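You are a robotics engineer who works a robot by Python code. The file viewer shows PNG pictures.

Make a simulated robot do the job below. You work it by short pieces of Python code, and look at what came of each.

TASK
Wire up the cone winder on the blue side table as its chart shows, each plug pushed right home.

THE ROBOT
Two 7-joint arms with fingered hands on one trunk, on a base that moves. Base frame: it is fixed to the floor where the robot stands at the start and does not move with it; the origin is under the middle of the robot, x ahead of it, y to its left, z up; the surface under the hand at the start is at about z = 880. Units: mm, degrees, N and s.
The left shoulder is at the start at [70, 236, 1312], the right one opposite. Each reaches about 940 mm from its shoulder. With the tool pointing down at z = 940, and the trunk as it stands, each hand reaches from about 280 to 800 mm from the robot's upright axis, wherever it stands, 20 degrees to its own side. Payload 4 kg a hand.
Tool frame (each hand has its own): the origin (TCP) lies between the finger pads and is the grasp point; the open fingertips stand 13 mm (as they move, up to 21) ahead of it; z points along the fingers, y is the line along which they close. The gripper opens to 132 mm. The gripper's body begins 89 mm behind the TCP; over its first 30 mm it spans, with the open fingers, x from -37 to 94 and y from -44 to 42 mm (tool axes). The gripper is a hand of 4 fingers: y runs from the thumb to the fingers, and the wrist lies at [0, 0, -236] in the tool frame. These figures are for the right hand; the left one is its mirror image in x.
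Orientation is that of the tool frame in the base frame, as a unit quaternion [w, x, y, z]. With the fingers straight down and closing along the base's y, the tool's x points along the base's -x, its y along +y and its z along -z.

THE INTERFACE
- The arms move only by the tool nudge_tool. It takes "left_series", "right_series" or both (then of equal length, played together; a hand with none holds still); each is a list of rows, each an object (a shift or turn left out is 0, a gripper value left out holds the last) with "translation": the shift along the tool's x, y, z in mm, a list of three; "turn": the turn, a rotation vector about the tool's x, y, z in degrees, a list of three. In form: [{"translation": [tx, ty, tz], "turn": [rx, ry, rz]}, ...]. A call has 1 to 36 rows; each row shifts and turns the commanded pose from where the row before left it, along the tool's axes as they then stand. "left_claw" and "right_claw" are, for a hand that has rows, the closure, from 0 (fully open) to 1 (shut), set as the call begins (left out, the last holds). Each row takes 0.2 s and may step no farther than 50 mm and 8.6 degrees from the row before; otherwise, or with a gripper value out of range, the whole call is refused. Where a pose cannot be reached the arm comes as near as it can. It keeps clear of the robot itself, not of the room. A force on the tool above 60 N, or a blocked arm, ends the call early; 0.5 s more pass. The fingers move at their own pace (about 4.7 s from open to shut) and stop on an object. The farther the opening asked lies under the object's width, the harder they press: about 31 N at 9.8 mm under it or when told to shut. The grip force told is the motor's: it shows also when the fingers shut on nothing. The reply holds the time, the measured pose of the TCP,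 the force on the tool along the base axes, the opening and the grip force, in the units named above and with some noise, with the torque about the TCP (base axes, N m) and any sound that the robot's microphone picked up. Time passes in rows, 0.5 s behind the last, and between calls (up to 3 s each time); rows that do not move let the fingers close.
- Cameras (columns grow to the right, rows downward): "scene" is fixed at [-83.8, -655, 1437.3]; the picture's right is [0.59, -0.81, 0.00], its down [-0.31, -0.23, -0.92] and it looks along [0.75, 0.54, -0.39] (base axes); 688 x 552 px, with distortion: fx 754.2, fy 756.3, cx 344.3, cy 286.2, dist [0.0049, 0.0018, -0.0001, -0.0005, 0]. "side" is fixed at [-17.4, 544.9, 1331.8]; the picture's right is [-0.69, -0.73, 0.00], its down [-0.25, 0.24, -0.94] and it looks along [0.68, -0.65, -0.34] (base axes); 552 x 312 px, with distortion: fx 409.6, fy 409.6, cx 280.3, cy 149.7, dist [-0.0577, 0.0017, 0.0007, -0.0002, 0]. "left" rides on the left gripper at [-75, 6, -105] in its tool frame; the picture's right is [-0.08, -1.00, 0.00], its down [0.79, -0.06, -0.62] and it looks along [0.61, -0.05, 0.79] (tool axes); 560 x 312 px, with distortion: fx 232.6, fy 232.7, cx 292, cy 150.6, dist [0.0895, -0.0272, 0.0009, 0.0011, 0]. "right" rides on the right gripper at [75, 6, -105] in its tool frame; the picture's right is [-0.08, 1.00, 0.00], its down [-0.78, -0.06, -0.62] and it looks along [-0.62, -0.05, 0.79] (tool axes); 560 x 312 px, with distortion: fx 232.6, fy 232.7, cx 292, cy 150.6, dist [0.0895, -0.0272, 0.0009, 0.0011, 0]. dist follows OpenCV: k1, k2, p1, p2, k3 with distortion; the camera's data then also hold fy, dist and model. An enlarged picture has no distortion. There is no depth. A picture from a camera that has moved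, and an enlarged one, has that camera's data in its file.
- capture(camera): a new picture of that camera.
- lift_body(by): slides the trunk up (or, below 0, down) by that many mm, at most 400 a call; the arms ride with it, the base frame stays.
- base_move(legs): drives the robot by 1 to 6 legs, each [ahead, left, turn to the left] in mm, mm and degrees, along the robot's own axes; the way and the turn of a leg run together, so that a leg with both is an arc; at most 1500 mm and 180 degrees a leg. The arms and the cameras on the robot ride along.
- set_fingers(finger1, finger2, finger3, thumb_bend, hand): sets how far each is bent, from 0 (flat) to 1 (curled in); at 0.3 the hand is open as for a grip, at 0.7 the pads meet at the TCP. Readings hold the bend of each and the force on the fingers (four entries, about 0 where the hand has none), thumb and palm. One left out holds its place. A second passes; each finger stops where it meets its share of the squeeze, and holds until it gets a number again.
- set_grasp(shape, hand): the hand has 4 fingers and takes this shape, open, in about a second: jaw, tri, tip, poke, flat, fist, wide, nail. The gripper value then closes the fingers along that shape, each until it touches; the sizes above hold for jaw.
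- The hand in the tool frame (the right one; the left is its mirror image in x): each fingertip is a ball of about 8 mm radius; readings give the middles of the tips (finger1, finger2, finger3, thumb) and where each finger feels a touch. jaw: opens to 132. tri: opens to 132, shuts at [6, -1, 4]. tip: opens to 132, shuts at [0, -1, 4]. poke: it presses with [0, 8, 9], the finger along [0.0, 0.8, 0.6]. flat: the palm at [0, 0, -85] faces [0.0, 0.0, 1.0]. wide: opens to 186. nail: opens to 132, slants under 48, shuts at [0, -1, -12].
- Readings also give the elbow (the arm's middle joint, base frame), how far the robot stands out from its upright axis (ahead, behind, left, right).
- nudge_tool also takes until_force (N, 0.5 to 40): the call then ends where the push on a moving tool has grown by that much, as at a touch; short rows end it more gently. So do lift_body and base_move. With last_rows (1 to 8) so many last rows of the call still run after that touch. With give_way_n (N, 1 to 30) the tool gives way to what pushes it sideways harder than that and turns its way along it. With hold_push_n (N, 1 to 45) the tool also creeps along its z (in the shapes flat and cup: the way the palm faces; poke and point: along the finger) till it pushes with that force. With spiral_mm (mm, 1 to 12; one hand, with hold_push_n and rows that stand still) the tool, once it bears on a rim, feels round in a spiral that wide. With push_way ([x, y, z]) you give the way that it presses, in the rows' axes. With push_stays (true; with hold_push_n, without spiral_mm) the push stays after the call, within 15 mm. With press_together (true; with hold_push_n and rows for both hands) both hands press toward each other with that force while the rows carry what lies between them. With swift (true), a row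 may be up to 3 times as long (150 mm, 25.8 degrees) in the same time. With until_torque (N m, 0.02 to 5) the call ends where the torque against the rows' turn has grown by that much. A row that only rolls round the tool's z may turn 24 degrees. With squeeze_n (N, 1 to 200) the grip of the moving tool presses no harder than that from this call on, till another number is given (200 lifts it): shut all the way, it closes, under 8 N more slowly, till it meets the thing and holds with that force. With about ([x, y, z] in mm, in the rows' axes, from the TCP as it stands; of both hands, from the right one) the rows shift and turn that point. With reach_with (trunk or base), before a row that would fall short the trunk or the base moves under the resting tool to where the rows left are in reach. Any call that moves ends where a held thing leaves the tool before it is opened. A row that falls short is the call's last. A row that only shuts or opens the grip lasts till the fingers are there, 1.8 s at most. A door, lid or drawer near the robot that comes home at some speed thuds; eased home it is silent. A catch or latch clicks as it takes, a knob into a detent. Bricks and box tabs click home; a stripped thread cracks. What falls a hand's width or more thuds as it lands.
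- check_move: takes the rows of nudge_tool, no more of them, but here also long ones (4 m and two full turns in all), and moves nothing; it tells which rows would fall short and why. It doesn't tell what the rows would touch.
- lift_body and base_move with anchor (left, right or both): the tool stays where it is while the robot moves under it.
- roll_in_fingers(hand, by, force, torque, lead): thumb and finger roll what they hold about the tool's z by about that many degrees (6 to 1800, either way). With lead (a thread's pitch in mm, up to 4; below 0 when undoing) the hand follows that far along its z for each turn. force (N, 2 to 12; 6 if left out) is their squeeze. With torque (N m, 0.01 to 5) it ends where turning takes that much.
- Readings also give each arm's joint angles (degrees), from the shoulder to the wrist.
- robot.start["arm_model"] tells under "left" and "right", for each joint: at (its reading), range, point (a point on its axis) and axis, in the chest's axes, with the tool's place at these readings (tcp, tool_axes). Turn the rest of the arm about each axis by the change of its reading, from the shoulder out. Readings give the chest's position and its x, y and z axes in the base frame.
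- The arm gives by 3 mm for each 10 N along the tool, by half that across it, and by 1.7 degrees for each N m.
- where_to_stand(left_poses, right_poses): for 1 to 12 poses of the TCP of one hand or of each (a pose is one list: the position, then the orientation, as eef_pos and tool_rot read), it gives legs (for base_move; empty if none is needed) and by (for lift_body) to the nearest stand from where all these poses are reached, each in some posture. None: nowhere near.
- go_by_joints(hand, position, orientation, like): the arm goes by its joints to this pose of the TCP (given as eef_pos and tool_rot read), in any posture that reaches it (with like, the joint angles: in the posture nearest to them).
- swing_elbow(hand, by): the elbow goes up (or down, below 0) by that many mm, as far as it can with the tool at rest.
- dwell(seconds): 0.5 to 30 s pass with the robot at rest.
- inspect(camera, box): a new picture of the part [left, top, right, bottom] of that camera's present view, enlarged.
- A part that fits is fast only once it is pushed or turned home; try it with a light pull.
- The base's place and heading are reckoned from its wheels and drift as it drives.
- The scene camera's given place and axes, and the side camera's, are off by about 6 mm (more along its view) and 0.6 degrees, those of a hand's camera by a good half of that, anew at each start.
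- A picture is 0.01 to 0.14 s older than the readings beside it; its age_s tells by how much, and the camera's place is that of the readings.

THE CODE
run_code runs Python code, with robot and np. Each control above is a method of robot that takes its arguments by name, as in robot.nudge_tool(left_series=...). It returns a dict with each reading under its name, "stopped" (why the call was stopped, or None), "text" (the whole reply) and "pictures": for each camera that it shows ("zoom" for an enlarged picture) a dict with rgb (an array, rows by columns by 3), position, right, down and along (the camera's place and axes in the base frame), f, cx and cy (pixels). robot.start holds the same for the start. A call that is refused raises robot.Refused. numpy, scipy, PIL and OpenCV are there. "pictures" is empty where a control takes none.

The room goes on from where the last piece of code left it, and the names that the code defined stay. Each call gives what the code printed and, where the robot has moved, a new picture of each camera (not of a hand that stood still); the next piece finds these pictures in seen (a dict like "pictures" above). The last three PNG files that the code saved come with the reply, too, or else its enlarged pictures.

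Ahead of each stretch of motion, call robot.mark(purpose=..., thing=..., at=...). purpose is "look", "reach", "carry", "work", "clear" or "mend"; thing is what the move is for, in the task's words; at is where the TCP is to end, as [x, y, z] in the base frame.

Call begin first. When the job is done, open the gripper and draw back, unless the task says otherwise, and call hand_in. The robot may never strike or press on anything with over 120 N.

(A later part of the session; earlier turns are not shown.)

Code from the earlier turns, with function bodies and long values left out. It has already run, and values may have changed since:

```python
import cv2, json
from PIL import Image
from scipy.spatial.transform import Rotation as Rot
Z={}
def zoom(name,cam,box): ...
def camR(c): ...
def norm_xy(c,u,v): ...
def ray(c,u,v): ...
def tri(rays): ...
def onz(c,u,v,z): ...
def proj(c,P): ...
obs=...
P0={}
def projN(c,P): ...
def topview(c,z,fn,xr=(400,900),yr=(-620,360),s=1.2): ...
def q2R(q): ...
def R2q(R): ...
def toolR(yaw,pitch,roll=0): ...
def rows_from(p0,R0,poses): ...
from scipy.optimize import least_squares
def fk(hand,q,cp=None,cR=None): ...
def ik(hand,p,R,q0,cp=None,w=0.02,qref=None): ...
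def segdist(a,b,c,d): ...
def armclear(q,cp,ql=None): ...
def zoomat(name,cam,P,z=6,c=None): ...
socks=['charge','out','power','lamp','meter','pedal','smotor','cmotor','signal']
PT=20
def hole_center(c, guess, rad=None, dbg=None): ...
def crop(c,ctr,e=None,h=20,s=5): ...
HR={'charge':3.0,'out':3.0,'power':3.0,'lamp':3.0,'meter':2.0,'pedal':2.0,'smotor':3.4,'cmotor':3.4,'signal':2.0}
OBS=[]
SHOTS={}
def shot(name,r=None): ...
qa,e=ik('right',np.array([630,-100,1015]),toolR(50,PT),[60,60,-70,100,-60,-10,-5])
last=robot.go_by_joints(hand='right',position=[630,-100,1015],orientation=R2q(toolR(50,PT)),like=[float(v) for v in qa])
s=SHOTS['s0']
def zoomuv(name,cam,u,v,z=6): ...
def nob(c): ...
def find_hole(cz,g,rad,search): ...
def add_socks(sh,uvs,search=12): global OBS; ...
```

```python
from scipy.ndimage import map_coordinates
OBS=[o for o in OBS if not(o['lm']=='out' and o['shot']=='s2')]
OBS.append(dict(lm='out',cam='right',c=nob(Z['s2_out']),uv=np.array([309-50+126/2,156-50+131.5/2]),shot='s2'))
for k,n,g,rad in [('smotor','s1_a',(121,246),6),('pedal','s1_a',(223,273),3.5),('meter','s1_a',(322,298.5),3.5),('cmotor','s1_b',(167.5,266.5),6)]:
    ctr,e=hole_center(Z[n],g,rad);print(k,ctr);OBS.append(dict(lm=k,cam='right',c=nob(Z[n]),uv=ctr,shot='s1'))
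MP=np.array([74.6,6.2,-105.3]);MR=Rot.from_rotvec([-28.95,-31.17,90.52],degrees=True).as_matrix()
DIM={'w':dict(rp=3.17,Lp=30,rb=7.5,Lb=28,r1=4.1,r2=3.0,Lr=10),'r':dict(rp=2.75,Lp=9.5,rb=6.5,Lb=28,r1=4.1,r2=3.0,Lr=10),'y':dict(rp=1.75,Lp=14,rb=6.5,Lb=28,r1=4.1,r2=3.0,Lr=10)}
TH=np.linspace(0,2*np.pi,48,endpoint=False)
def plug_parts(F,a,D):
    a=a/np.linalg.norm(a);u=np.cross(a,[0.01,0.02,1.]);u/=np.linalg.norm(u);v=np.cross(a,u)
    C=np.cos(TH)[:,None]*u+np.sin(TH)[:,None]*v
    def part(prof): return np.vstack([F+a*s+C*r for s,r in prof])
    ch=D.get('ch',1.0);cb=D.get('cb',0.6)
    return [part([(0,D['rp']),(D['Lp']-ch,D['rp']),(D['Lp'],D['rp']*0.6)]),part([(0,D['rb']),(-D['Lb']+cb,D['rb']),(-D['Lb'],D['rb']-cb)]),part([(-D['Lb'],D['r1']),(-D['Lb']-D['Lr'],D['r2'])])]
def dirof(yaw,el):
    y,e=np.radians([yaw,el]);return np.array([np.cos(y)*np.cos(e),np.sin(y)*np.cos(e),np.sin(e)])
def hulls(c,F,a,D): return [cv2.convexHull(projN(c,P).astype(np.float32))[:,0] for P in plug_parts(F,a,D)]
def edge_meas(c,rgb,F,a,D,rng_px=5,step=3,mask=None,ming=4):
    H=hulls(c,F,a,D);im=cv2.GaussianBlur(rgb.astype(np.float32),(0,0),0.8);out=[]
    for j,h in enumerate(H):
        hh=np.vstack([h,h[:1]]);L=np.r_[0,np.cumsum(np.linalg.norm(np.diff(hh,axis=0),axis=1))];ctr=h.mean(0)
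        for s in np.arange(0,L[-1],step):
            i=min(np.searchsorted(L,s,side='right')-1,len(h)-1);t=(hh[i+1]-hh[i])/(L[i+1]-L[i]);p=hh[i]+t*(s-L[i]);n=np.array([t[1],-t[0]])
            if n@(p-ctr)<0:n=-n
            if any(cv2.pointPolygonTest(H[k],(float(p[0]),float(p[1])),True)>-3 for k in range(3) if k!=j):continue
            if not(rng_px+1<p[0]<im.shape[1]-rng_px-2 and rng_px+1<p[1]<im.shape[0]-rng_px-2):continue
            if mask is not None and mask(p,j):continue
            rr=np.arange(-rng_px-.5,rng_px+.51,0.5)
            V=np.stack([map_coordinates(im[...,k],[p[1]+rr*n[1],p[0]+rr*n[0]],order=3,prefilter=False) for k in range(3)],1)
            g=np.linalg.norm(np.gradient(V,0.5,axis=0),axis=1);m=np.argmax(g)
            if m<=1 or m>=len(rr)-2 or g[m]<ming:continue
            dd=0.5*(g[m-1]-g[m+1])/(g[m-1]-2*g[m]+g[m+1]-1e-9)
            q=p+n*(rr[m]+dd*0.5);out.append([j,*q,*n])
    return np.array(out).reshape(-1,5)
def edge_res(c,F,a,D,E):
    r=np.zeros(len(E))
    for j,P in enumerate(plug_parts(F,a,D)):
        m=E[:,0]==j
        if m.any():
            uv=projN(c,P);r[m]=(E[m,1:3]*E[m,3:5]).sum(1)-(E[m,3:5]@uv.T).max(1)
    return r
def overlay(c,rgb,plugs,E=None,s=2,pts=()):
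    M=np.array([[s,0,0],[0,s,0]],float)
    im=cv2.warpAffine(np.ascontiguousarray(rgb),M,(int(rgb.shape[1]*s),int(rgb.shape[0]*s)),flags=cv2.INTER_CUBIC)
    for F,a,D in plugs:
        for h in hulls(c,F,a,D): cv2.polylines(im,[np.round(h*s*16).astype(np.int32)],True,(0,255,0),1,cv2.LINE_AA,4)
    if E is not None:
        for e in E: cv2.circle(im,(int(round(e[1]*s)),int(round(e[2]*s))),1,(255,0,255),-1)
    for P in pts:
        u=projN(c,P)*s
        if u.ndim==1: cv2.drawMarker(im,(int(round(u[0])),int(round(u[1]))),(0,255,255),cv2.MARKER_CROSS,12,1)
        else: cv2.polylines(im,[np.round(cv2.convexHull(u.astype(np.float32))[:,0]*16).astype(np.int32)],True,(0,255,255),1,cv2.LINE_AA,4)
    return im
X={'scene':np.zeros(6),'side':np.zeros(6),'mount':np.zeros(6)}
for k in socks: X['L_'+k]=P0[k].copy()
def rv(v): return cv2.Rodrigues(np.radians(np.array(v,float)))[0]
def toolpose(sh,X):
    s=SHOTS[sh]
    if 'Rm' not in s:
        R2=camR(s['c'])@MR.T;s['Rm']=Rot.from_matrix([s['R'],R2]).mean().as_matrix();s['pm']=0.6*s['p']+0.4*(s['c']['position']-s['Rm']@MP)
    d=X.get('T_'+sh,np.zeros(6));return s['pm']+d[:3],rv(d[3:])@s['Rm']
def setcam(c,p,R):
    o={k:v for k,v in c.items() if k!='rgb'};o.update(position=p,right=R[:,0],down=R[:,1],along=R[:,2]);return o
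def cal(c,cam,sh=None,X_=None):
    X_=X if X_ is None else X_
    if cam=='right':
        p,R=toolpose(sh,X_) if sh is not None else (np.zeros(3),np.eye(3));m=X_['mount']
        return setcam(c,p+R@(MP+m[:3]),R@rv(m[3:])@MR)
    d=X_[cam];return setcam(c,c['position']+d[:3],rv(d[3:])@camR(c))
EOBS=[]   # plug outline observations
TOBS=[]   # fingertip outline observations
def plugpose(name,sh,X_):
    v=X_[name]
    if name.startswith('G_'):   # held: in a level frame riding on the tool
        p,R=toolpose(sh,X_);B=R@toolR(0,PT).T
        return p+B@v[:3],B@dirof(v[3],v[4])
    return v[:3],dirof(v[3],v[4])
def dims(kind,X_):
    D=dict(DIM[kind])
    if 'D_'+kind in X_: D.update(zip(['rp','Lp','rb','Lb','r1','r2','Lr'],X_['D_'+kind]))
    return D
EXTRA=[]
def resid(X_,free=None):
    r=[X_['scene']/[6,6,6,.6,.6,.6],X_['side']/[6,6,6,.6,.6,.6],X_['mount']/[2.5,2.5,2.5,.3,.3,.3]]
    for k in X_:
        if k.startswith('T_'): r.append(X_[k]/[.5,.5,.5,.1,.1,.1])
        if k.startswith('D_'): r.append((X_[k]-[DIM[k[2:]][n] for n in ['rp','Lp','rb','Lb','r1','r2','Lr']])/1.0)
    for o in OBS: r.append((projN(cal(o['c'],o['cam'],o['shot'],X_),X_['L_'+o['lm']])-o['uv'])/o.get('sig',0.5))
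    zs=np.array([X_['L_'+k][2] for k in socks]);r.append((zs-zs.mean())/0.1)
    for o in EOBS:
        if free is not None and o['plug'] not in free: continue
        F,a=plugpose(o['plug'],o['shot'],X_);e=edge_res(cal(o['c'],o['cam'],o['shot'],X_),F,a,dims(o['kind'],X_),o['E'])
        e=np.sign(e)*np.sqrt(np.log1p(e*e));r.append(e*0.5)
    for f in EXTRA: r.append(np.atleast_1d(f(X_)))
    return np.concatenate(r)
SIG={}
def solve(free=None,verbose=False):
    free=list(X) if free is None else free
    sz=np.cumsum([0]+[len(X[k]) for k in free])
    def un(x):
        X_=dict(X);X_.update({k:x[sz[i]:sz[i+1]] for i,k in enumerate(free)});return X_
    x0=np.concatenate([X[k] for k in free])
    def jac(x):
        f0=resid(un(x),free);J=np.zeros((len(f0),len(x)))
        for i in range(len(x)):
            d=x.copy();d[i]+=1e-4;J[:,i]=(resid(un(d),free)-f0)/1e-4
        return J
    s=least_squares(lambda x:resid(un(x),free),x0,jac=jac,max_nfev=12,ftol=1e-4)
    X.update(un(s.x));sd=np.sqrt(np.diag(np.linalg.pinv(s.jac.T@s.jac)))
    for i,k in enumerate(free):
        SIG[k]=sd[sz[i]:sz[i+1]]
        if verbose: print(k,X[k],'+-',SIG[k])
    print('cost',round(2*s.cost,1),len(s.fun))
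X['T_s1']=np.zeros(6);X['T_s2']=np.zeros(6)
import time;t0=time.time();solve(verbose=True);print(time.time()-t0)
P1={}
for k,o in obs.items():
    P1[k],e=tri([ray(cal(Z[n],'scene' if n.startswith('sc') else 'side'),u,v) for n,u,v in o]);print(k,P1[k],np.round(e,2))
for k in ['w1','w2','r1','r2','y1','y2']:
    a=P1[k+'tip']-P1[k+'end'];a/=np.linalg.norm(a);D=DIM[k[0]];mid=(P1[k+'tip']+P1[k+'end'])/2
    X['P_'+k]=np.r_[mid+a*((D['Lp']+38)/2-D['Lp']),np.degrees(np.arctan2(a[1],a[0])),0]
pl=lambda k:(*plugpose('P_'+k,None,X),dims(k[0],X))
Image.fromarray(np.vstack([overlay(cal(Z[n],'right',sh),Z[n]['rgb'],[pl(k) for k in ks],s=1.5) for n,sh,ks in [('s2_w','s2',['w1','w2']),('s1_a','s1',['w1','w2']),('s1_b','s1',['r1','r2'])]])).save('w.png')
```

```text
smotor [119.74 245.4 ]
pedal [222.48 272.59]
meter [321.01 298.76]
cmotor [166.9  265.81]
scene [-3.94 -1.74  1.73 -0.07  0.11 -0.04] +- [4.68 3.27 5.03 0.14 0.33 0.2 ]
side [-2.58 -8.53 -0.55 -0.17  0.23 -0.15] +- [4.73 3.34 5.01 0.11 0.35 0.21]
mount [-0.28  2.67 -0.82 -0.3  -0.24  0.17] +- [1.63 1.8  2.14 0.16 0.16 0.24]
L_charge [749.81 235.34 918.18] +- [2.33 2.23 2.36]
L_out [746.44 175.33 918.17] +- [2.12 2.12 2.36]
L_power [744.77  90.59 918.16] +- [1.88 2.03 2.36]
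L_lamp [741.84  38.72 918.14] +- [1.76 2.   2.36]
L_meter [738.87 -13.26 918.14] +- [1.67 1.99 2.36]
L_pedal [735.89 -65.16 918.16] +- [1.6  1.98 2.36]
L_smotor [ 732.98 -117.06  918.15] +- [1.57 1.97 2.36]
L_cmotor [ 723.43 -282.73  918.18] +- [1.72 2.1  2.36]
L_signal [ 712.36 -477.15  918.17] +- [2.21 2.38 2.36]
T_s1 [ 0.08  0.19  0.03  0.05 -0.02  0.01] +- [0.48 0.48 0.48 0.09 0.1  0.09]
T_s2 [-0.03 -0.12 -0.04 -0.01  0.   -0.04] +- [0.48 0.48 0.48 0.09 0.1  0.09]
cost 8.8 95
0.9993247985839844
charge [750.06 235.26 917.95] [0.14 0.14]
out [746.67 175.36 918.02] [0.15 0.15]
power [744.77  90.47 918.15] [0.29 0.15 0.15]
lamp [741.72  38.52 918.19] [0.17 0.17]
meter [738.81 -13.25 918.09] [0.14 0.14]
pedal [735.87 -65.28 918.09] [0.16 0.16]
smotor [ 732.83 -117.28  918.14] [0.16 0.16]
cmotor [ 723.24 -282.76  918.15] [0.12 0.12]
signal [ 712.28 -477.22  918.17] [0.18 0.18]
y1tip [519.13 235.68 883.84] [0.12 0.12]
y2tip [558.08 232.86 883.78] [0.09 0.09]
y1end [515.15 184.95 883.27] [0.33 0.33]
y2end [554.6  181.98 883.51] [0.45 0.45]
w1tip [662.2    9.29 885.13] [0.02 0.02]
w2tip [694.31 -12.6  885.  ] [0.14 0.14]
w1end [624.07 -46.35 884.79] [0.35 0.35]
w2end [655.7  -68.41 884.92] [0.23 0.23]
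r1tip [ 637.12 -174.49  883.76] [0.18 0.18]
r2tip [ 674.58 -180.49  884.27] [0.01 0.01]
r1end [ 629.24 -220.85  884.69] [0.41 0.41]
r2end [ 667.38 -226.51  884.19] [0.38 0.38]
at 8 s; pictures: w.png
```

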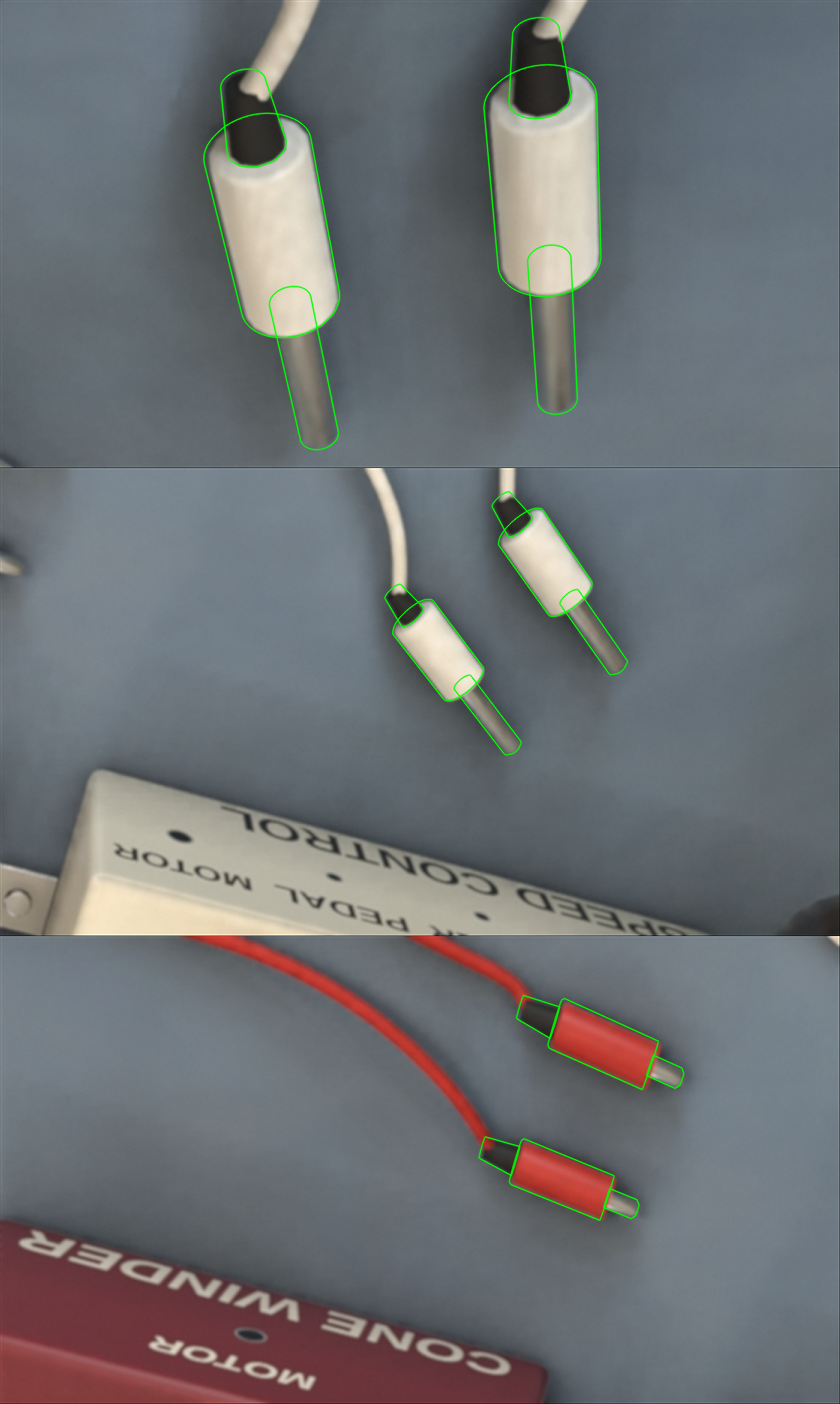

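```python
def add_edges(plug,kind,zn,cam,sh=None,rng_px=5,mask=None,ming=4):
    global EOBS
    F,a=plugpose(plug,sh,X);E=edge_meas(cal(Z[zn],cam,sh),Z[zn]['rgb'],F,a,dims(kind,X),rng_px,mask=mask,ming=ming)
    EOBS=[o for o in EOBS if not(o['plug']==plug and o['zn']==zn)]
    EOBS.append(dict(plug=plug,kind=kind,zn=zn,cam=cam,shot=sh,c=nob(Z[zn]),E=E));return E
for k in 'wry': X['D_'+k]=np.array([DIM[k][n] for n in ['rp','Lp','rb','Lb','r1','r2','Lr']],float)
for it in range(2):
    for k in ['w1','w2','r1','r2','y1','y2']:
        add_edges('P_'+k,k[0],'sc_'+k[0],'scene',rng_px=5-2*it);add_edges('P_'+k,k[0],'sd_'+k[0],'side',rng_px=4-it)
    for k in ['w1','w2']: add_edges('P_'+k,'w','s2_w','right','s2',5-2*it);add_edges('P_'+k,'w','s1_a','right','s1',4-it)
    for k in ['r1','r2']: add_edges('P_'+k,'r','s1_b','right','s1',4-it)
    solve(verbose=it==1)
SPH=np.random.default_rng(1).normal(size=(3000,3));SPH/=np.linalg.norm(SPH,axis=1)[:,None]
p,R=toolpose('s2',X);tips=[p+R@t for t in SHOTS['s2']['tips']]
zoom('s2_sc_h','scene',[230,250,395,350]);zoom('s2_sd_h','side',[265,115,355,168])
zoom('s2_t','right',[105,110,205,166]);zoom('s2_f','right',[395,60,560,150])
Image.fromarray(overlay(cal(Z['s2_sc_h'],'scene'),Z['s2_sc_h']['rgb'],[],s=2,pts=[t+8*SPH for t in tips])).save('a.png')
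Image.fromarray(overlay(cal(Z['s2_sd_h'],'side'),Z['s2_sd_h']['rgb'],[],s=2,pts=[t+8*SPH for t in tips])).save('b.png')
Image.fromarray(np.vstack([overlay(cal(Z[n],'right','s2'),Z[n]['rgb'],[],s=1.5,pts=[t+8*SPH for t in tips]) for n in ['s2_t','s2_f']])).save('c.png')
```

```text
cost 153.8 2230
scene [-3.17 -1.82  3.87 -0.12  0.24  0.01] +- [3.44 2.97 2.82 0.06 0.18 0.19]
side [-1.83 -9.27  0.38 -0.2   0.39 -0.07] +- [3.22 3.03 3.5  0.05 0.22 0.19]
mount [-0.47  2.77 -0.27 -0.35 -0.21  0.06] +- [1.48 1.68 2.05 0.14 0.14 0.19]
L_charge [748.8  235.84 917.61] +- [1.93 2.03 2.3 ]
L_out [745.57 175.9  917.61] +- [1.81 1.96 2.3 ]
L_power [744.09  91.21 917.6 ] +- [1.69 1.9  2.3 ]
L_lamp [741.27  39.37 917.58] +- [1.62 1.88 2.3 ]
L_meter [738.4  -12.58 917.58] +- [1.57 1.87 2.3 ]
L_pedal [735.55 -64.46 917.6 ] +- [1.54 1.87 2.3 ]
L_smotor [ 732.75 -116.34  917.59] +- [1.53 1.88 2.3 ]
L_cmotor [ 723.56 -282.06  917.61] +- [1.62 2.03 2.3 ]
L_signal [ 712.92 -476.65  917.59] +- [1.95 2.31 2.3 ]
T_s1 [ 0.1   0.14  0.09  0.03 -0.03  0.03] +- [0.48 0.47 0.47 0.09 0.09 0.08]
T_s2 [-0.05 -0.06 -0.11  0.01  0.03 -0.04] +- [0.48 0.47 0.47 0.09 0.09 0.08]
P_w1 [644.9  -14.61 884.62  55.48  -0.2 ] +- [1.53 1.76 2.25 0.22 0.21]
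P_w2 [676.85 -36.42 884.62  55.47  -0.14] +- [1.54 1.79 2.28 0.22 0.21]
P_r1 [ 635.56 -182.28  883.77   81.2    -0.1 ] +- [1.54 1.82 2.25 0.42 0.36]
P_r2 [ 673.14 -188.17  883.72   81.55    0.27] +- [1.55 1.86 2.29 0.47 0.38]
P_y1 [517.   222.95 883.8   84.74   0.  ] +- [1.82 1.85 2.19 0.44 0.35]
P_y2 [556.14 220.04 883.74  85.19   0.01] +- [1.81 1.85 2.2  0.46 0.36]
D_w [ 3.02 29.43  7.01 27.94  3.81  2.75 10.06] +- [0.05 0.22 0.04 0.19 0.07 0.14 0.24]
D_r [ 2.58  8.91  5.92 27.86  3.95  2.74 10.06] +- [0.1  0.21 0.05 0.24 0.07 0.23 0.25]
D_y [ 1.74 13.46  6.01 27.85  3.91  2.78 10.1 ] +- [0.09 0.25 0.05 0.26 0.08 0.33 0.38]
cost 86.7 2171
at 8 s; pictures: a.png, b.png, c.png
```

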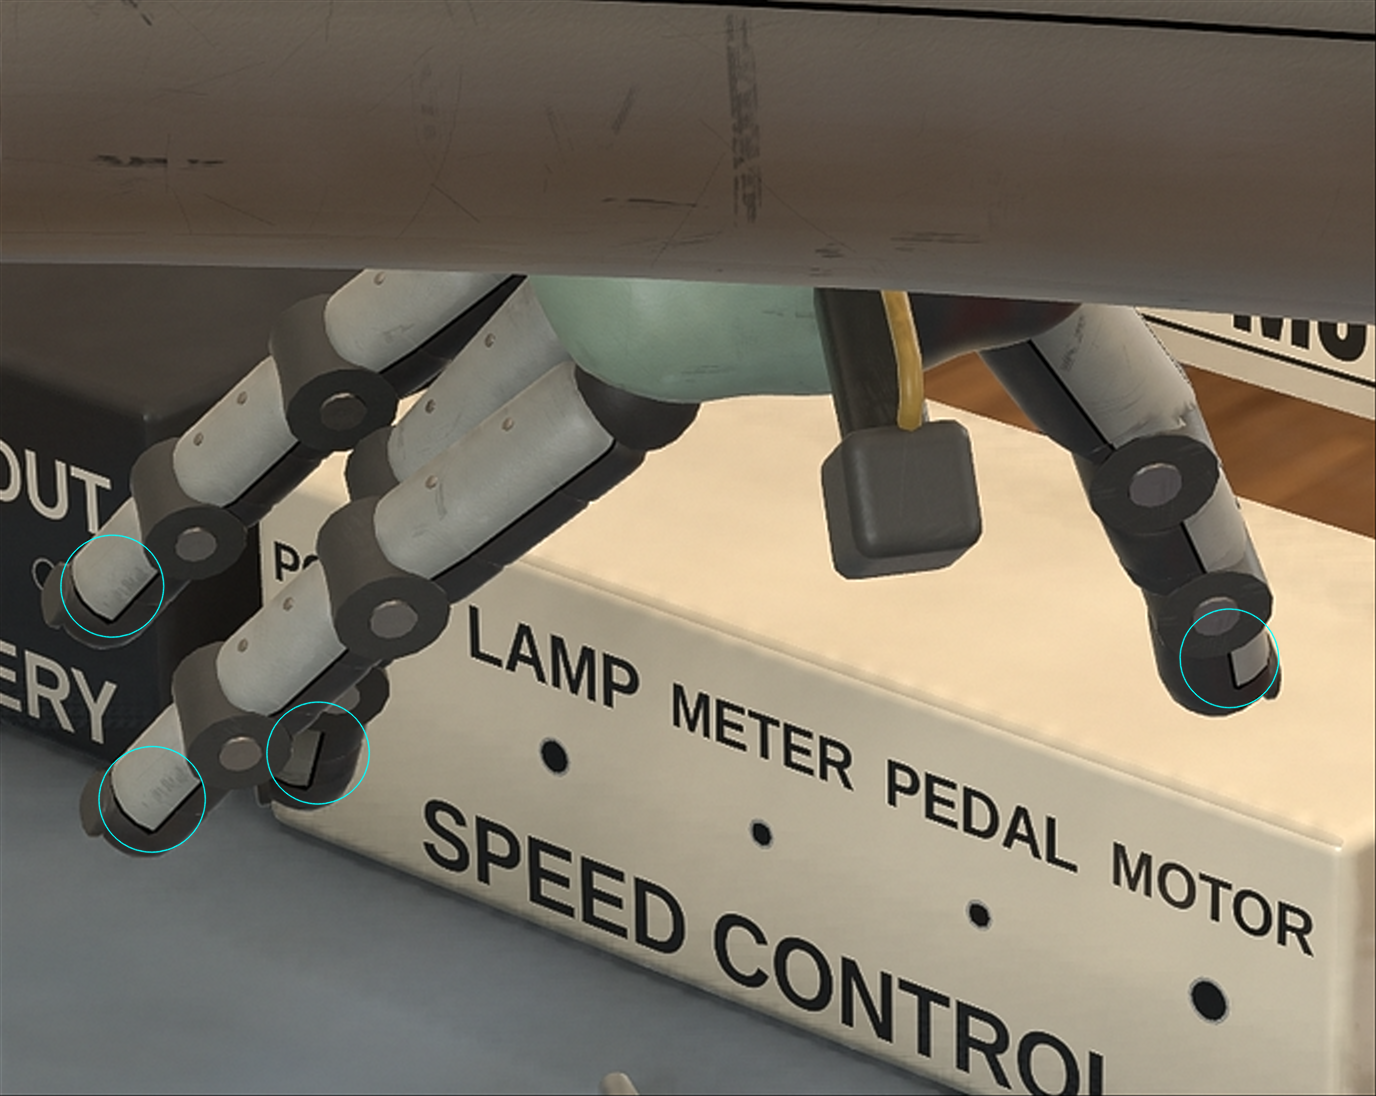

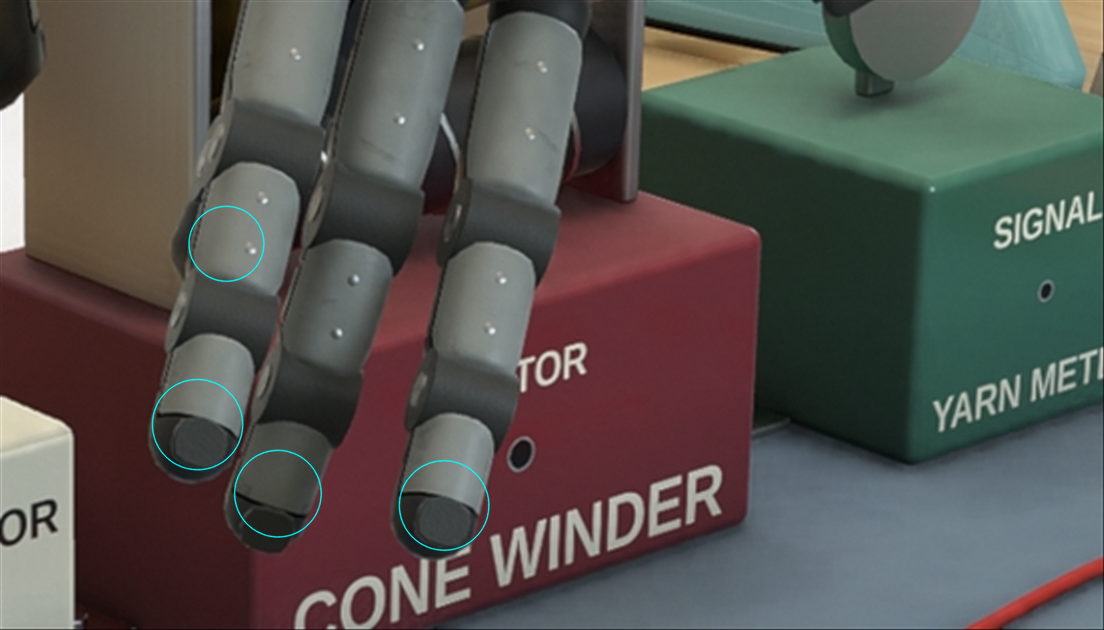

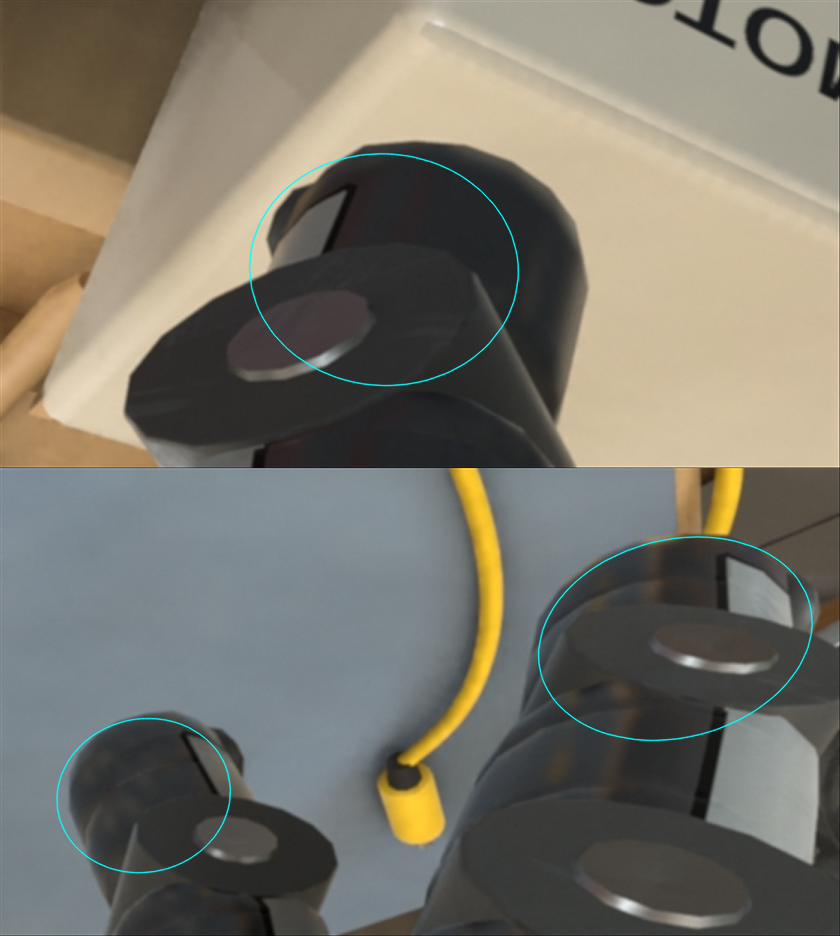

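```python
from scipy.interpolate import PchipInterpolator
CMD=[np.array([630,-100,1015.]),toolR(50,PT)]
def ypr(R):
    B=R@toolR(0,PT).T
    y,p,r=Rot.from_matrix(B).as_euler('ZYX',degrees=True);return np.array([y,-p,r])   # yaw, elevation, roll of the level frame
def fromypr(v): return Rot.from_euler('ZYX',[v[0],-v[1],v[2]],degrees=True).as_matrix()@toolR(0,PT)
def show(r=None):
    r=last if r is None else r
    p=np.array(r['right_eef_pos']);R=q2R(r['right_tool_rot'])
    print('t',r['t'],'stopped',r['stopped'],'pos',p,'ypr',ypr(R),'err',p-CMD[0],ypr(R)-ypr(CMD[1]))
    skip=('left','t:','right_eef','right_tool','trunk','robot x','stands','chest axes','right_shape','right_elbow')
    print(' | '.join(l for l in r['text'].split('\n') if not l.startswith(skip)))
def plan(wps,n):
    W=np.array([np.r_[CMD[0],ypr(CMD[1])]]+[np.r_[p,ypr(R)] for p,R in wps])
    d=np.linalg.norm(np.diff(W,axis=0)*[1,1,1,2,2,2],axis=1)+1e-6;L=np.r_[0,np.cumsum(d)]/d.sum()
    f=PchipInterpolator(L,W);t=np.arange(1,n+1)/n;s=0.5-0.5*np.cos(np.pi*t)
    return [(v[:3],fromypr(v[3:])) for v in f(s)]
def run(poses,still=0,**kw):
    global last
    rows=rows_from(CMD[0],CMD[1],poses)+[{'translation':[0,0,0],'turn':[0,0,0]}]*still
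    last=robot.nudge_tool(right_series=rows,**kw)
    if poses: CMD[0],CMD[1]=np.array(poses[-1][0],float),poses[-1][1]
    show()
    if last['stopped'] or 'hold_push_n' in kw or 'give_way_n' in kw: sync()
    return last
def sync(): CMD[0],CMD[1]=np.array(last['right_eef_pos']),q2R(last['right_tool_rot'])
def chk(poses):
    t=robot.check_move(right_series=rows_from(CMD[0],CMD[1],poses))['text'];print(t.split('\n')[0]);return 'fall short' not in t.split('\n')[0]
def go(wps,n,still=0,**kw):
    P=plan(wps,n)
    assert chk(P)
    return run(P,still,**kw)
DG=18
def grasp_pose(k,pinch=(0,-0.5,7.5),h=0):
    F,a=plugpose('P_'+k,None,X);R=toolR(X['P_'+k][3],PT)
    return F-a*DG+[0,0,h]-R@np.array(pinch),R
g,R=grasp_pose('w2',h=26)
robot.mark(purpose='reach',thing='white plug',at=[float(v) for v in grasp_pose('w2',h=2.5)[0]])
go([(g,R)],18,right_claw=0.82)
```

```text
every row is in reach
t 11.4 stopped None pos [663.9 -52.5 917.3] ypr [55.09 -0.15  0.18] err [-0.88  0.58 -0.41] [-0.38 -0.15  0.18]
right_ft_force: [0.4, 0.5, -0.4] | right_moment: [-0.04, 0.0, 0.01] | right_width: 24.5 | right_finger_force: 0.1 | right_bend: [0.0, 0.63, 0.0, 0.63] | right_finger forces: [0.0, 0.0, 0.0, 0.0, 0.1, 0.0] | right_fingertips: [[23.7, 102.7, -13.2], [-0.6, 19.3, 5.2], [-23.0, 103.2, -13.9], [0.2, -22.4, 3.9]] | right_joint angles: [67.7, 57.6, -75.9, 95.5, -65.9, -10.8, -5.7] | right joints allow a turn about the tool's z of: [180.0, -170.0] | chest position: [18.5, 48.9, 1312.0]
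at 11 s; pictures: scene, right, side
```

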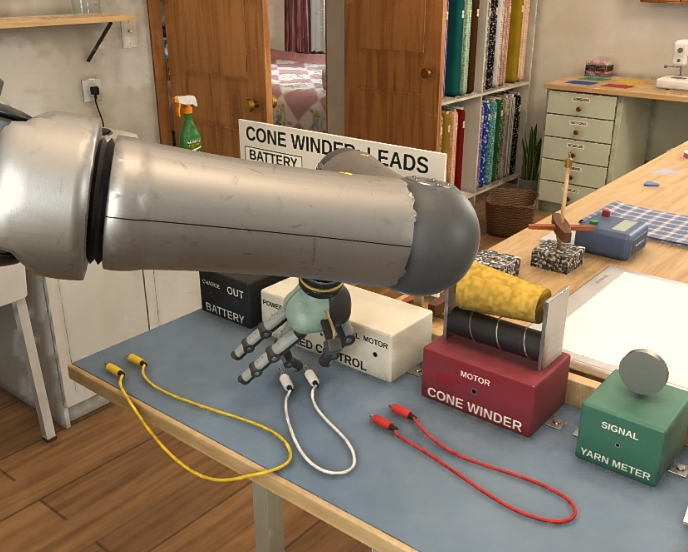

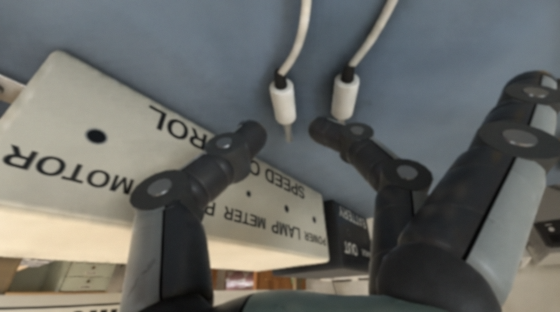

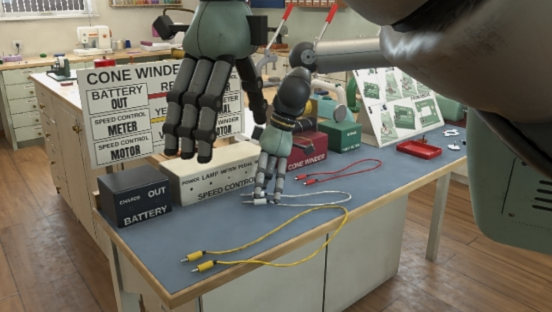

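```python
c=shot('s3');X['T_s3']=np.zeros(6)
def socks_auto(sh,ks,search=14):
    cc=cal(SHOTS[sh]['c'],'right',sh);add_socks(sh,{k:projN(cc,X['L_'+k]) for k in ks},search)
for k in socks: P0[k]=X['L_'+k].copy()
socks_auto('s3',['smotor','meter','lamp','power'],25)
zoomuv('s3_w2','right',284,105,4);zoomuv('s3_w1','right',346,93,5.5);zoomuv('s3_t','right',245,140,6);zoomuv('s3_f','right',335,135,6)
solve(['scene','side','mount','T_s1','T_s2','T_s3']+['L_'+k for k in socks]+['P_w1','P_w2'],verbose=True)
p,R=toolpose('s3',X);tips=[p+R@t for t in SHOTS['s3']['tips']];RT=[8.2,8.2,8.2,9.3]
zoom('s3_sc_h','scene',[225,300,355,404]);zoom('s3_sd_h','side',[220,160,310,212])
Image.fromarray(np.vstack([overlay(cal(Z['s3_sc_h'],'scene'),Z['s3_sc_h']['rgb'],[],s=1104/688,pts=[t+r*SPH for t,r in zip(tips,RT)])[:,:1103],overlay(cal(Z['s3_sd_h'],'side'),Z['s3_sd_h']['rgb'],[],s=2,pts=[t+r*SPH for t,r in zip(tips,RT)])[:,:1103]])).save('a.png')
ims=[overlay(cal(Z[n],'right','s3'),Z[n]['rgb'],[pl('w1'),pl('w2')],s=1.25,pts=[t+r*SPH for t,r in zip(tips,RT)]) for n in ['s3_w2','s3_w1','s3_t','s3_f']]
Image.fromarray(np.vstack([np.hstack(ims[:2]),np.hstack(ims[2:])])).save('c.png')
```

```text
s3 cam in tool [  73.73    4.97 -106.12] [-28.89 -31.25  90.6 ]
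smotor [263.9  159.05] [6.73 9.45] [ 599.7 -136.2  992.1]
meter [282.14 161.1 ] [3.09 4.47] [ 599.7 -136.2  992.1]
lamp [283.25 161.17] [3.7  6.59] [ 599.7 -136.2  992.1]
power [281.23 162.77] [3.22 6.68] [ 599.7 -136.2  992.1]
scene [-2.79 -2.39  2.45 -0.09  0.17 -0.03] +- [3.06 2.59 2.76 0.06 0.17 0.18]
side [ -0.36 -10.6    0.52  -0.19   0.37  -0.15] +- [2.87 2.51 3.81 0.06 0.24 0.19]
mount [ 0.07  1.35 -0.19 -0.36 -0.27  0.14] +- [1.38 1.54 2.05 0.13 0.11 0.19]
T_s1 [ 0.05  0.13  0.07  0.02 -0.03  0.02] +- [0.48 0.47 0.44 0.09 0.09 0.08]
T_s2 [-0.49 -0.39  0.29 -0.02  0.02 -0.01] +- [0.37 0.34 0.35 0.07 0.09 0.07]
T_s3 [ 0.47  0.35 -0.38  0.04  0.02 -0.02] +- [0.4  0.38 0.38 0.07 0.1  0.08]
L_charge [749.37 233.78 918.28] +- [1.64 1.77 2.1 ]
L_out [746.07 173.88 918.28] +- [1.52 1.75 2.1 ]
L_power [744.5   89.25 918.26] +- [1.41 1.74 2.1 ]
L_lamp [741.57  37.45 918.22] +- [1.36 1.74 2.1 ]
L_meter [738.63 -14.45 918.24] +- [1.33 1.75 2.1 ]
L_pedal [735.71 -66.29 918.25] +- [1.32 1.75 2.1 ]
L_smotor [ 732.83 -118.11  918.27] +- [1.33 1.76 2.1 ]
L_cmotor [ 723.41 -283.62  918.28] +- [1.5  1.84 2.1 ]
L_signal [ 712.49 -477.9   918.27] +- [1.89 1.96 2.1 ]
P_w1 [645.35 -16.37 885.21  55.41  -0.19] +- [1.33 1.64 2.03 0.2  0.19]
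P_w2 [677.23 -38.19 885.23  55.39  -0.13] +- [1.33 1.67 2.05 0.21 0.19]
cost 61.3 1129
at 11 s; pictures: holes.png, a.png, c.png
```

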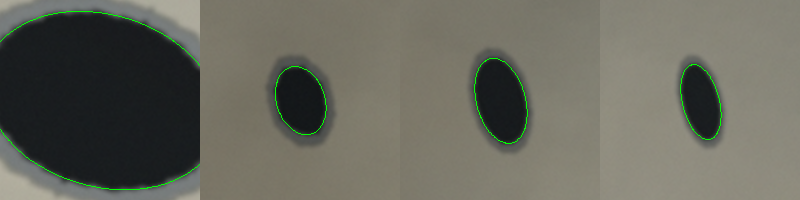

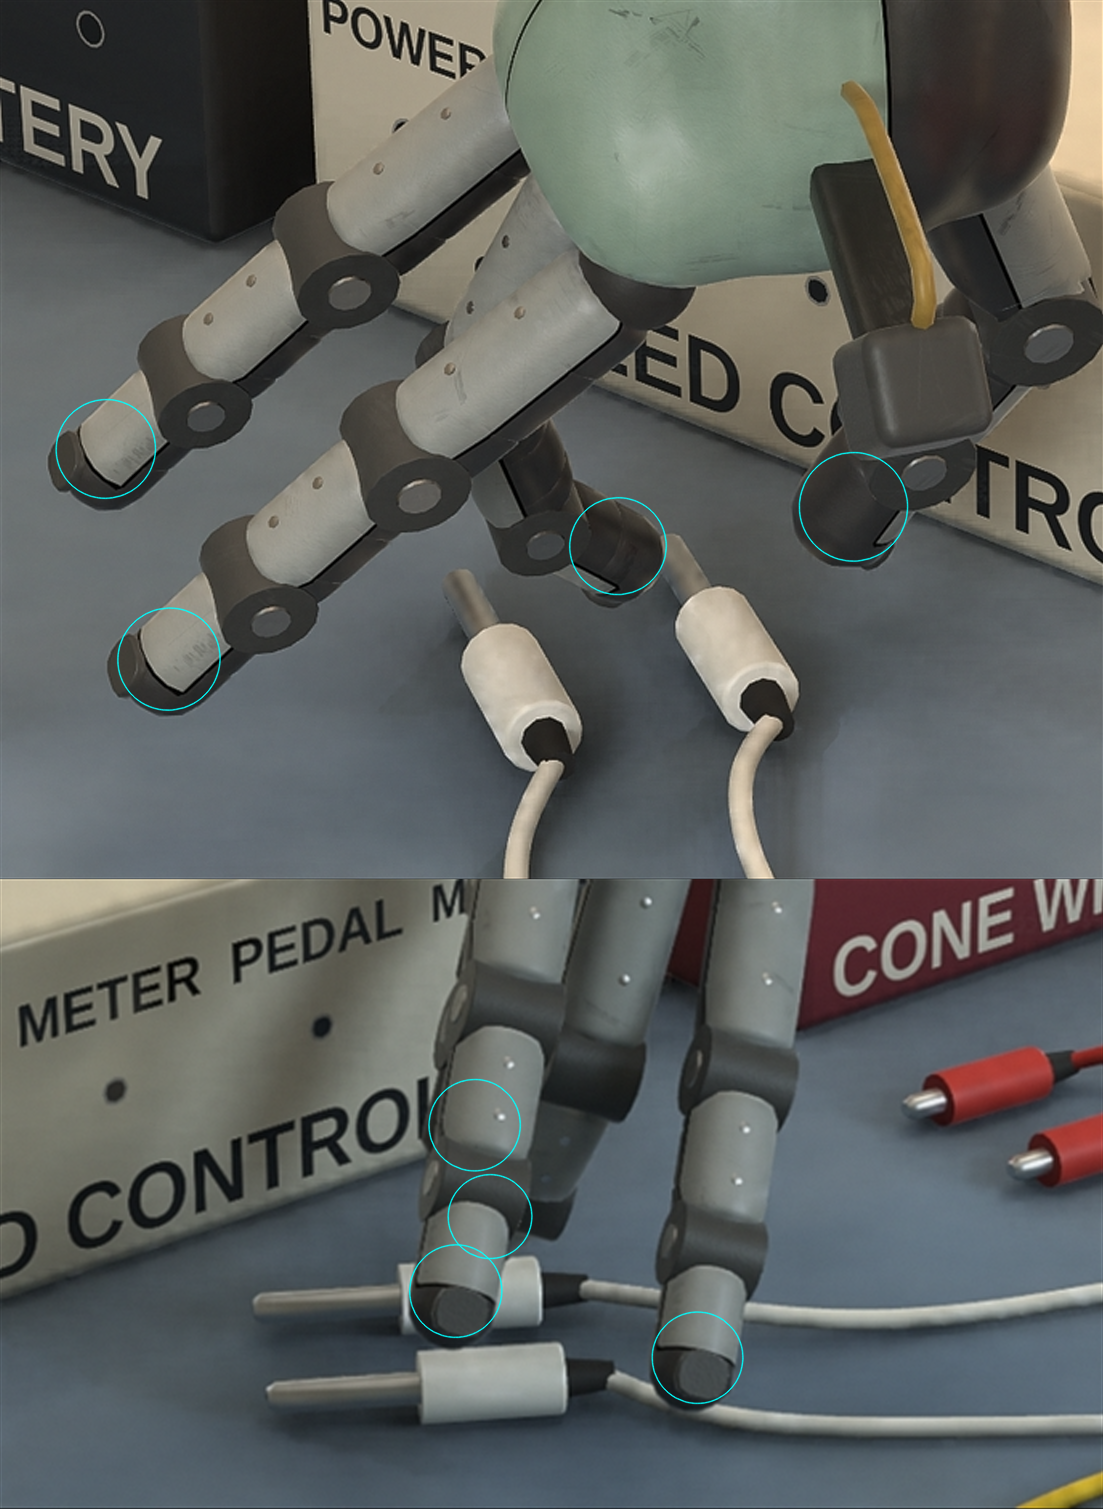

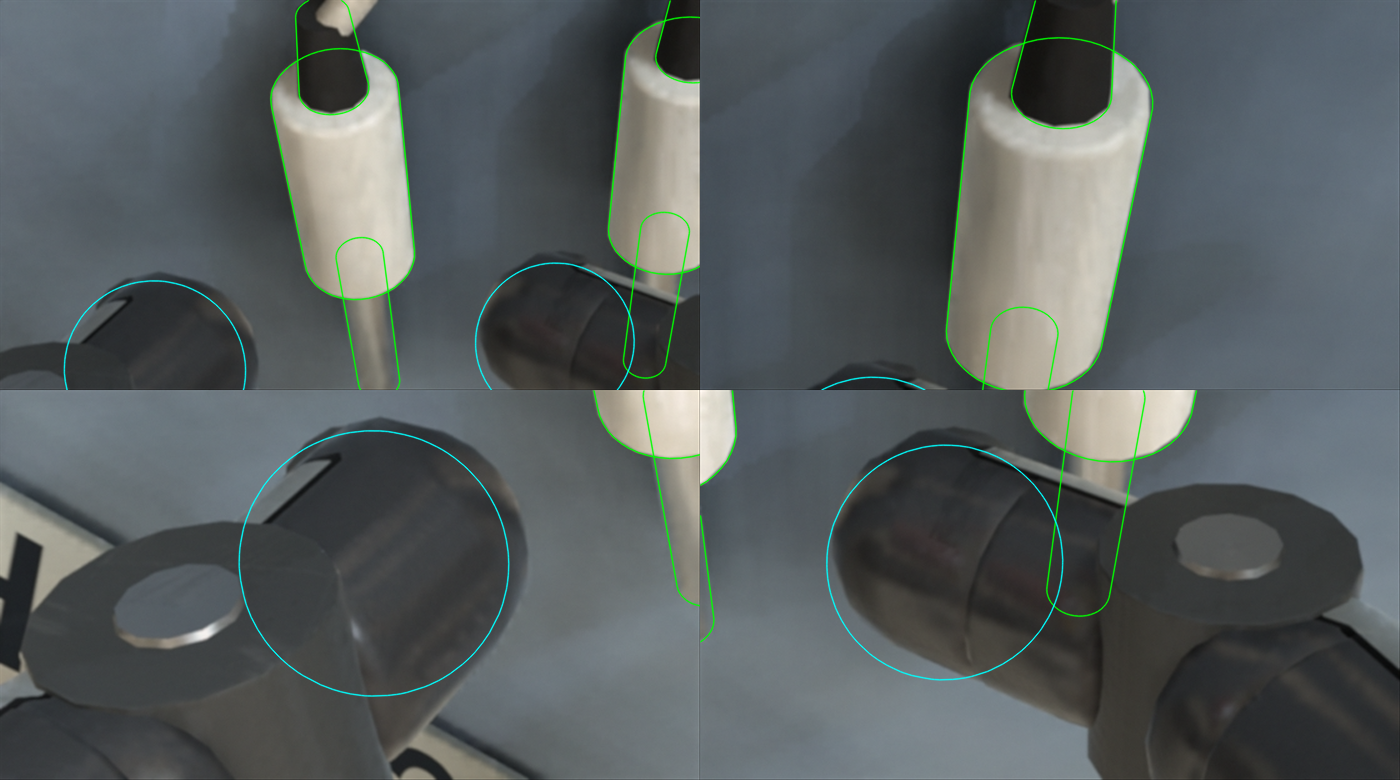

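```python
X['RT']=np.array([8.2,9.5])
def tip_pos(sh,i,X_):
    t=SHOTS[sh]['tips'][i].copy();t[0]=[23,0,-23,0][i];t[1:]+=X_.get(f'N_{sh}_{i}',0)
    p,R=toolpose(sh,X_);return p+R@t
def add_tip(zn,cam,sh,i,a0,a1,rng_px):
    c=cal(Z[zn],cam,sh);P=tip_pos(sh,i,X);r=X['RT'][int(i==3)];uv=projN(c,P+r*SPH)
    im=cv2.GaussianBlur(Z[zn]['rgb'].astype(np.float32),(0,0),0.8);pts=[]
    for a in np.radians(np.arange(a0,a1,6)):
        n=np.array([np.cos(a),np.sin(a)]);p=uv[np.argmax(uv@n)];rr=np.arange(-rng_px,rng_px,0.25)
        V=np.stack([map_coordinates(im[...,k],[p[1]+rr*n[1],p[0]+rr*n[0]],order=3,prefilter=False) for k in range(3)],1)
        pts.append(p+n*rr[np.argmax(np.linalg.norm(np.gradient(V,axis=0),axis=1))])
    X.setdefault(f'N_{sh}_{i}',np.zeros(2))
    TOBS.append(dict(c=nob(Z[zn]),cam=cam,sh=sh,i=i,pts=np.array(pts)))
def tip_res(X_):
    r=[X_[k]/0.5 for k in X_ if k.startswith('N_')]+[(X_['RT']-[8.2,9.5])/0.7]
    for o in TOBS:
        c=cal(o['c'],o['cam'],o['sh'],X_);d=np.c_[(o['pts']-[c['cx'],c['cy']])/c['f'],np.ones(len(o['pts']))]@camR(c).T;d/=np.linalg.norm(d,axis=1)[:,None]
        e=(np.linalg.norm(np.cross(tip_pos(o['sh'],o['i'],X_)-c['position'],d),axis=1)-X_['RT'][int(o['i']==3)])/0.35
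        r.append(np.sign(e)*np.sqrt(np.log1p(e*e)))
    return np.concatenate(r)
EXTRA[:]=[tip_res];TOBS[:]=[]
for a in [('s2_sc_h','scene','s2',2,40,110,7),('s2_sc_h','scene','s2',0,40,120,6),('s2_sc_h','scene','s2',3,70,180,10),('s2_sd_h','side','s2',2,60,180,9),('s2_sd_h','side','s2',0,20,180,7),
 ('s2_t','right','s2',3,265,360,30),('s2_f','right','s2',2,180,280,8),('s3_sc_h','scene','s3',2,40,110,9),('s3_sc_h','scene','s3',0,40,110,7),('s3_sc_h','scene','s3',1,20,70,6),('s3_sc_h','scene','s3',1,285,330,6),('s3_sc_h','scene','s3',3,100,210,8),
 ('s3_sd_h','side','s3',0,130,180,5),('s3_t','right','s3',3,290,385,22),('s3_f','right','s3',1,120,230,15)]: add_tip(*a)
add_edges('P_w2','w','s3_w2','right','s3',3);add_edges('P_w1','w','s3_w1','right','s3',3)
t0=time.time();solve(verbose=True);print(time.time()-t0)
def in_tool(c,u,v,x):
    o,d=ray(cal(c,'right'),u,v);return o+d*(x-o[0])/d[0]
for nm,a,b in [('f dip',('s3_f',(1229-700)/1.25,(545-390)/1.25),(546,545)),('t dip',('s3_t',179/1.25,(603-390)/1.25),(924,469))]:
    P,e=tri([ray(cal(Z[a[0]],'right','s3'),*a[1:]),ray(cal(Z['s3_sc_h'],'scene'),b[0]*688/1104,b[1]*688/1104)]);p,R=toolpose('s3',X)
    print(nm,R.T@(P-p),e,in_tool(Z[a[0]],*a[1:],10))
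print('pip',in_tool(SHOTS['s3']['c'],159,187,12),in_tool(SHOTS['s3']['c'],407,172,10.5))
```

```text
scene [-5.21  0.71  6.88 -0.15  0.33 -0.34] +- [1.96 1.78 1.68 0.04 0.12 0.11]
side [ 2.99 -9.42  1.49 -0.2   0.4  -0.39] +- [1.69 1.62 1.75 0.03 0.12 0.11]
mount [-0.07  0.76 -1.88 -0.44 -0.14  0.45] +- [0.25 0.37 0.36 0.1  0.09 0.1 ]
L_charge [750.5  232.05 919.32] +- [0.75 0.78 0.51]
L_out [746.94 172.23 919.33] +- [0.66 0.7  0.51]
L_power [745.03  87.69 919.32] +- [0.57 0.6  0.51]
L_lamp [741.9   35.96 919.29] +- [0.54 0.54 0.51]
L_meter [738.78 -15.86 919.3 ] +- [0.51 0.5  0.51]
L_pedal [735.69 -67.67 919.31] +- [0.51 0.47 0.51]
L_smotor [ 732.61 -119.45  919.32] +- [0.53 0.46 0.51]
L_cmotor [ 722.63 -284.93  919.33] +- [0.69 0.56 0.51]
L_signal [ 711.1  -479.31  919.3 ] +- [0.99 0.8  0.52]
T_s1 [ 0.2   0.09 -0.04 -0.03 -0.05  0.1 ] +- [0.44 0.43 0.42 0.08 0.08 0.07]
T_s2 [-0.32 -0.22  0.29 -0.03  0.04  0.03] +- [0.34 0.33 0.32 0.07 0.07 0.06]
P_w1 [645.47 -17.29 886.42  55.21  -0.18] +- [0.47 0.42 0.48 0.13 0.16]
P_w2 [677.27 -39.28 886.4   55.18  -0.13] +- [0.48 0.43 0.49 0.14 0.18]
P_r1 [ 635.18 -184.71  885.63   81.     -0.05] +- [0.56 0.45 0.5  0.38 0.35]
P_r2 [ 672.68 -190.83  885.55   81.37    0.33] +- [0.58 0.47 0.51 0.44 0.38]
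P_y1 [518.84 220.6  885.85  84.42  -0.  ] +- [0.69 0.69 0.56 0.35 0.31]
P_y2 [557.91 217.44 885.74  84.87   0.  ] +- [0.68 0.69 0.53 0.38 0.32]
D_w [ 3.05 29.34  6.99 27.92  3.81  2.7  10.03] +- [0.04 0.19 0.02 0.12 0.03 0.16 0.23]
D_r [ 2.58  8.88  5.91 27.84  3.95  2.65 10.09] +- [0.1  0.2  0.05 0.23 0.07 0.27 0.27]
D_y [ 1.73 13.45  6.   27.78  3.89  2.83 10.04] +- [0.09 0.25 0.04 0.25 1.   0.09 0.27]
T_s3 [ 0.17  0.32 -0.45  0.04 -0.02 -0.01] +- [0.37 0.35 0.37 0.07 0.07 0.06]
RT [7.91 9.27] +- [0.14 0.19]
N_s2_2 [ 0.7  -0.29] +- [0.29 0.27]
N_s2_0 [-0.61  0.11] +- [0.31 0.28]
N_s2_3 [ 0.2  -0.59] +- [0.31 0.35]
N_s3_2 [0.6  0.32] +- [0.46 0.37]
N_s3_0 [-0.61  0.49] +- [0.32 0.29]
N_s3_1 [-0.31 -0.06] +- [0.27 0.28]
N_s3_3 [0.19 0.28] +- [0.29 0.29]
cost 275.3 2839
22.35949993133545
f dip [ 8.43 34.5  -9.99] [np.float64(0.005565686989199146), np.float64(0.005565686989316617)] [ 10.    33.85 -12.29]
t dip [ 12.21 -29.9  -17.71] [np.float64(0.2778186175187832), np.float64(0.2778186175189122)] [ 10.   -30.97 -14.36]
pip [ 12.   -48.55 -43.87] [ 10.5   44.93 -43.13]
at 11 s; pictures: none, as the robot has not moved
```

```python
def corr(sh,p,R):
    pe,Re=toolpose(sh,X);c0=SHOTS[sh]['cmd']
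    return c0[0]+(p-pe),fromypr(ypr(R)+ypr(c0[1])-ypr(Re))
SHOTS['s3']['cmd']=[CMD[0].copy(),CMD[1].copy()]
g,R=corr('s3',*grasp_pose('w2',pinch=(0,0.2,4.6),h=2.2));print(g,ypr(R))
go([(g,R)],7,right_claw=0.85,until_force=6)
```

```text
[666.4  -56.23 893.4 ] [55.63  0.11 -0.17]
every row is in reach
t 13.7 stopped stopped in row 7 (right hand): the force on the tool changed by as much as was asked; the commanded pose now lies on the row's line, as far along as the tool got pos [666.7 -56.  896.3] ypr [55.61  0.23 -0.39] err [0.3  0.23 2.9 ] [-0.02  0.12 -0.22]
right_ft_force: [-0.3, 0.0, 0.4] | right_moment: [0.02, 0.04, 0.0] | right_width: 19.7 | right_finger_force: 0.1 | right_bend: [0.01, 0.64, 0.01, 0.64] | right_finger forces: [0.0, 0.2, 0.1, 0.1, 0.0, 0.1] | right_fingertips: [[22.4, 102.8, -11.7], [-0.2, 17.6, 5.3], [-23.3, 102.8, -11.5], [0.3, -19.0, 3.1]] | right_joint angles: [65.3, 57.6, -76.5, 94.2, -62.5, -11.8, -8.5] | right joints allow a turn about the tool's z of: [190.0, -170.0] | chest position: [18.5, 48.9, 1312.0] | stopped in row 7 (right hand): the force on the tool changed by as much as was asked; the commanded pose now lies on the row's line, as far along as the tool got
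at 14 s; pictures: scene, right, side
```

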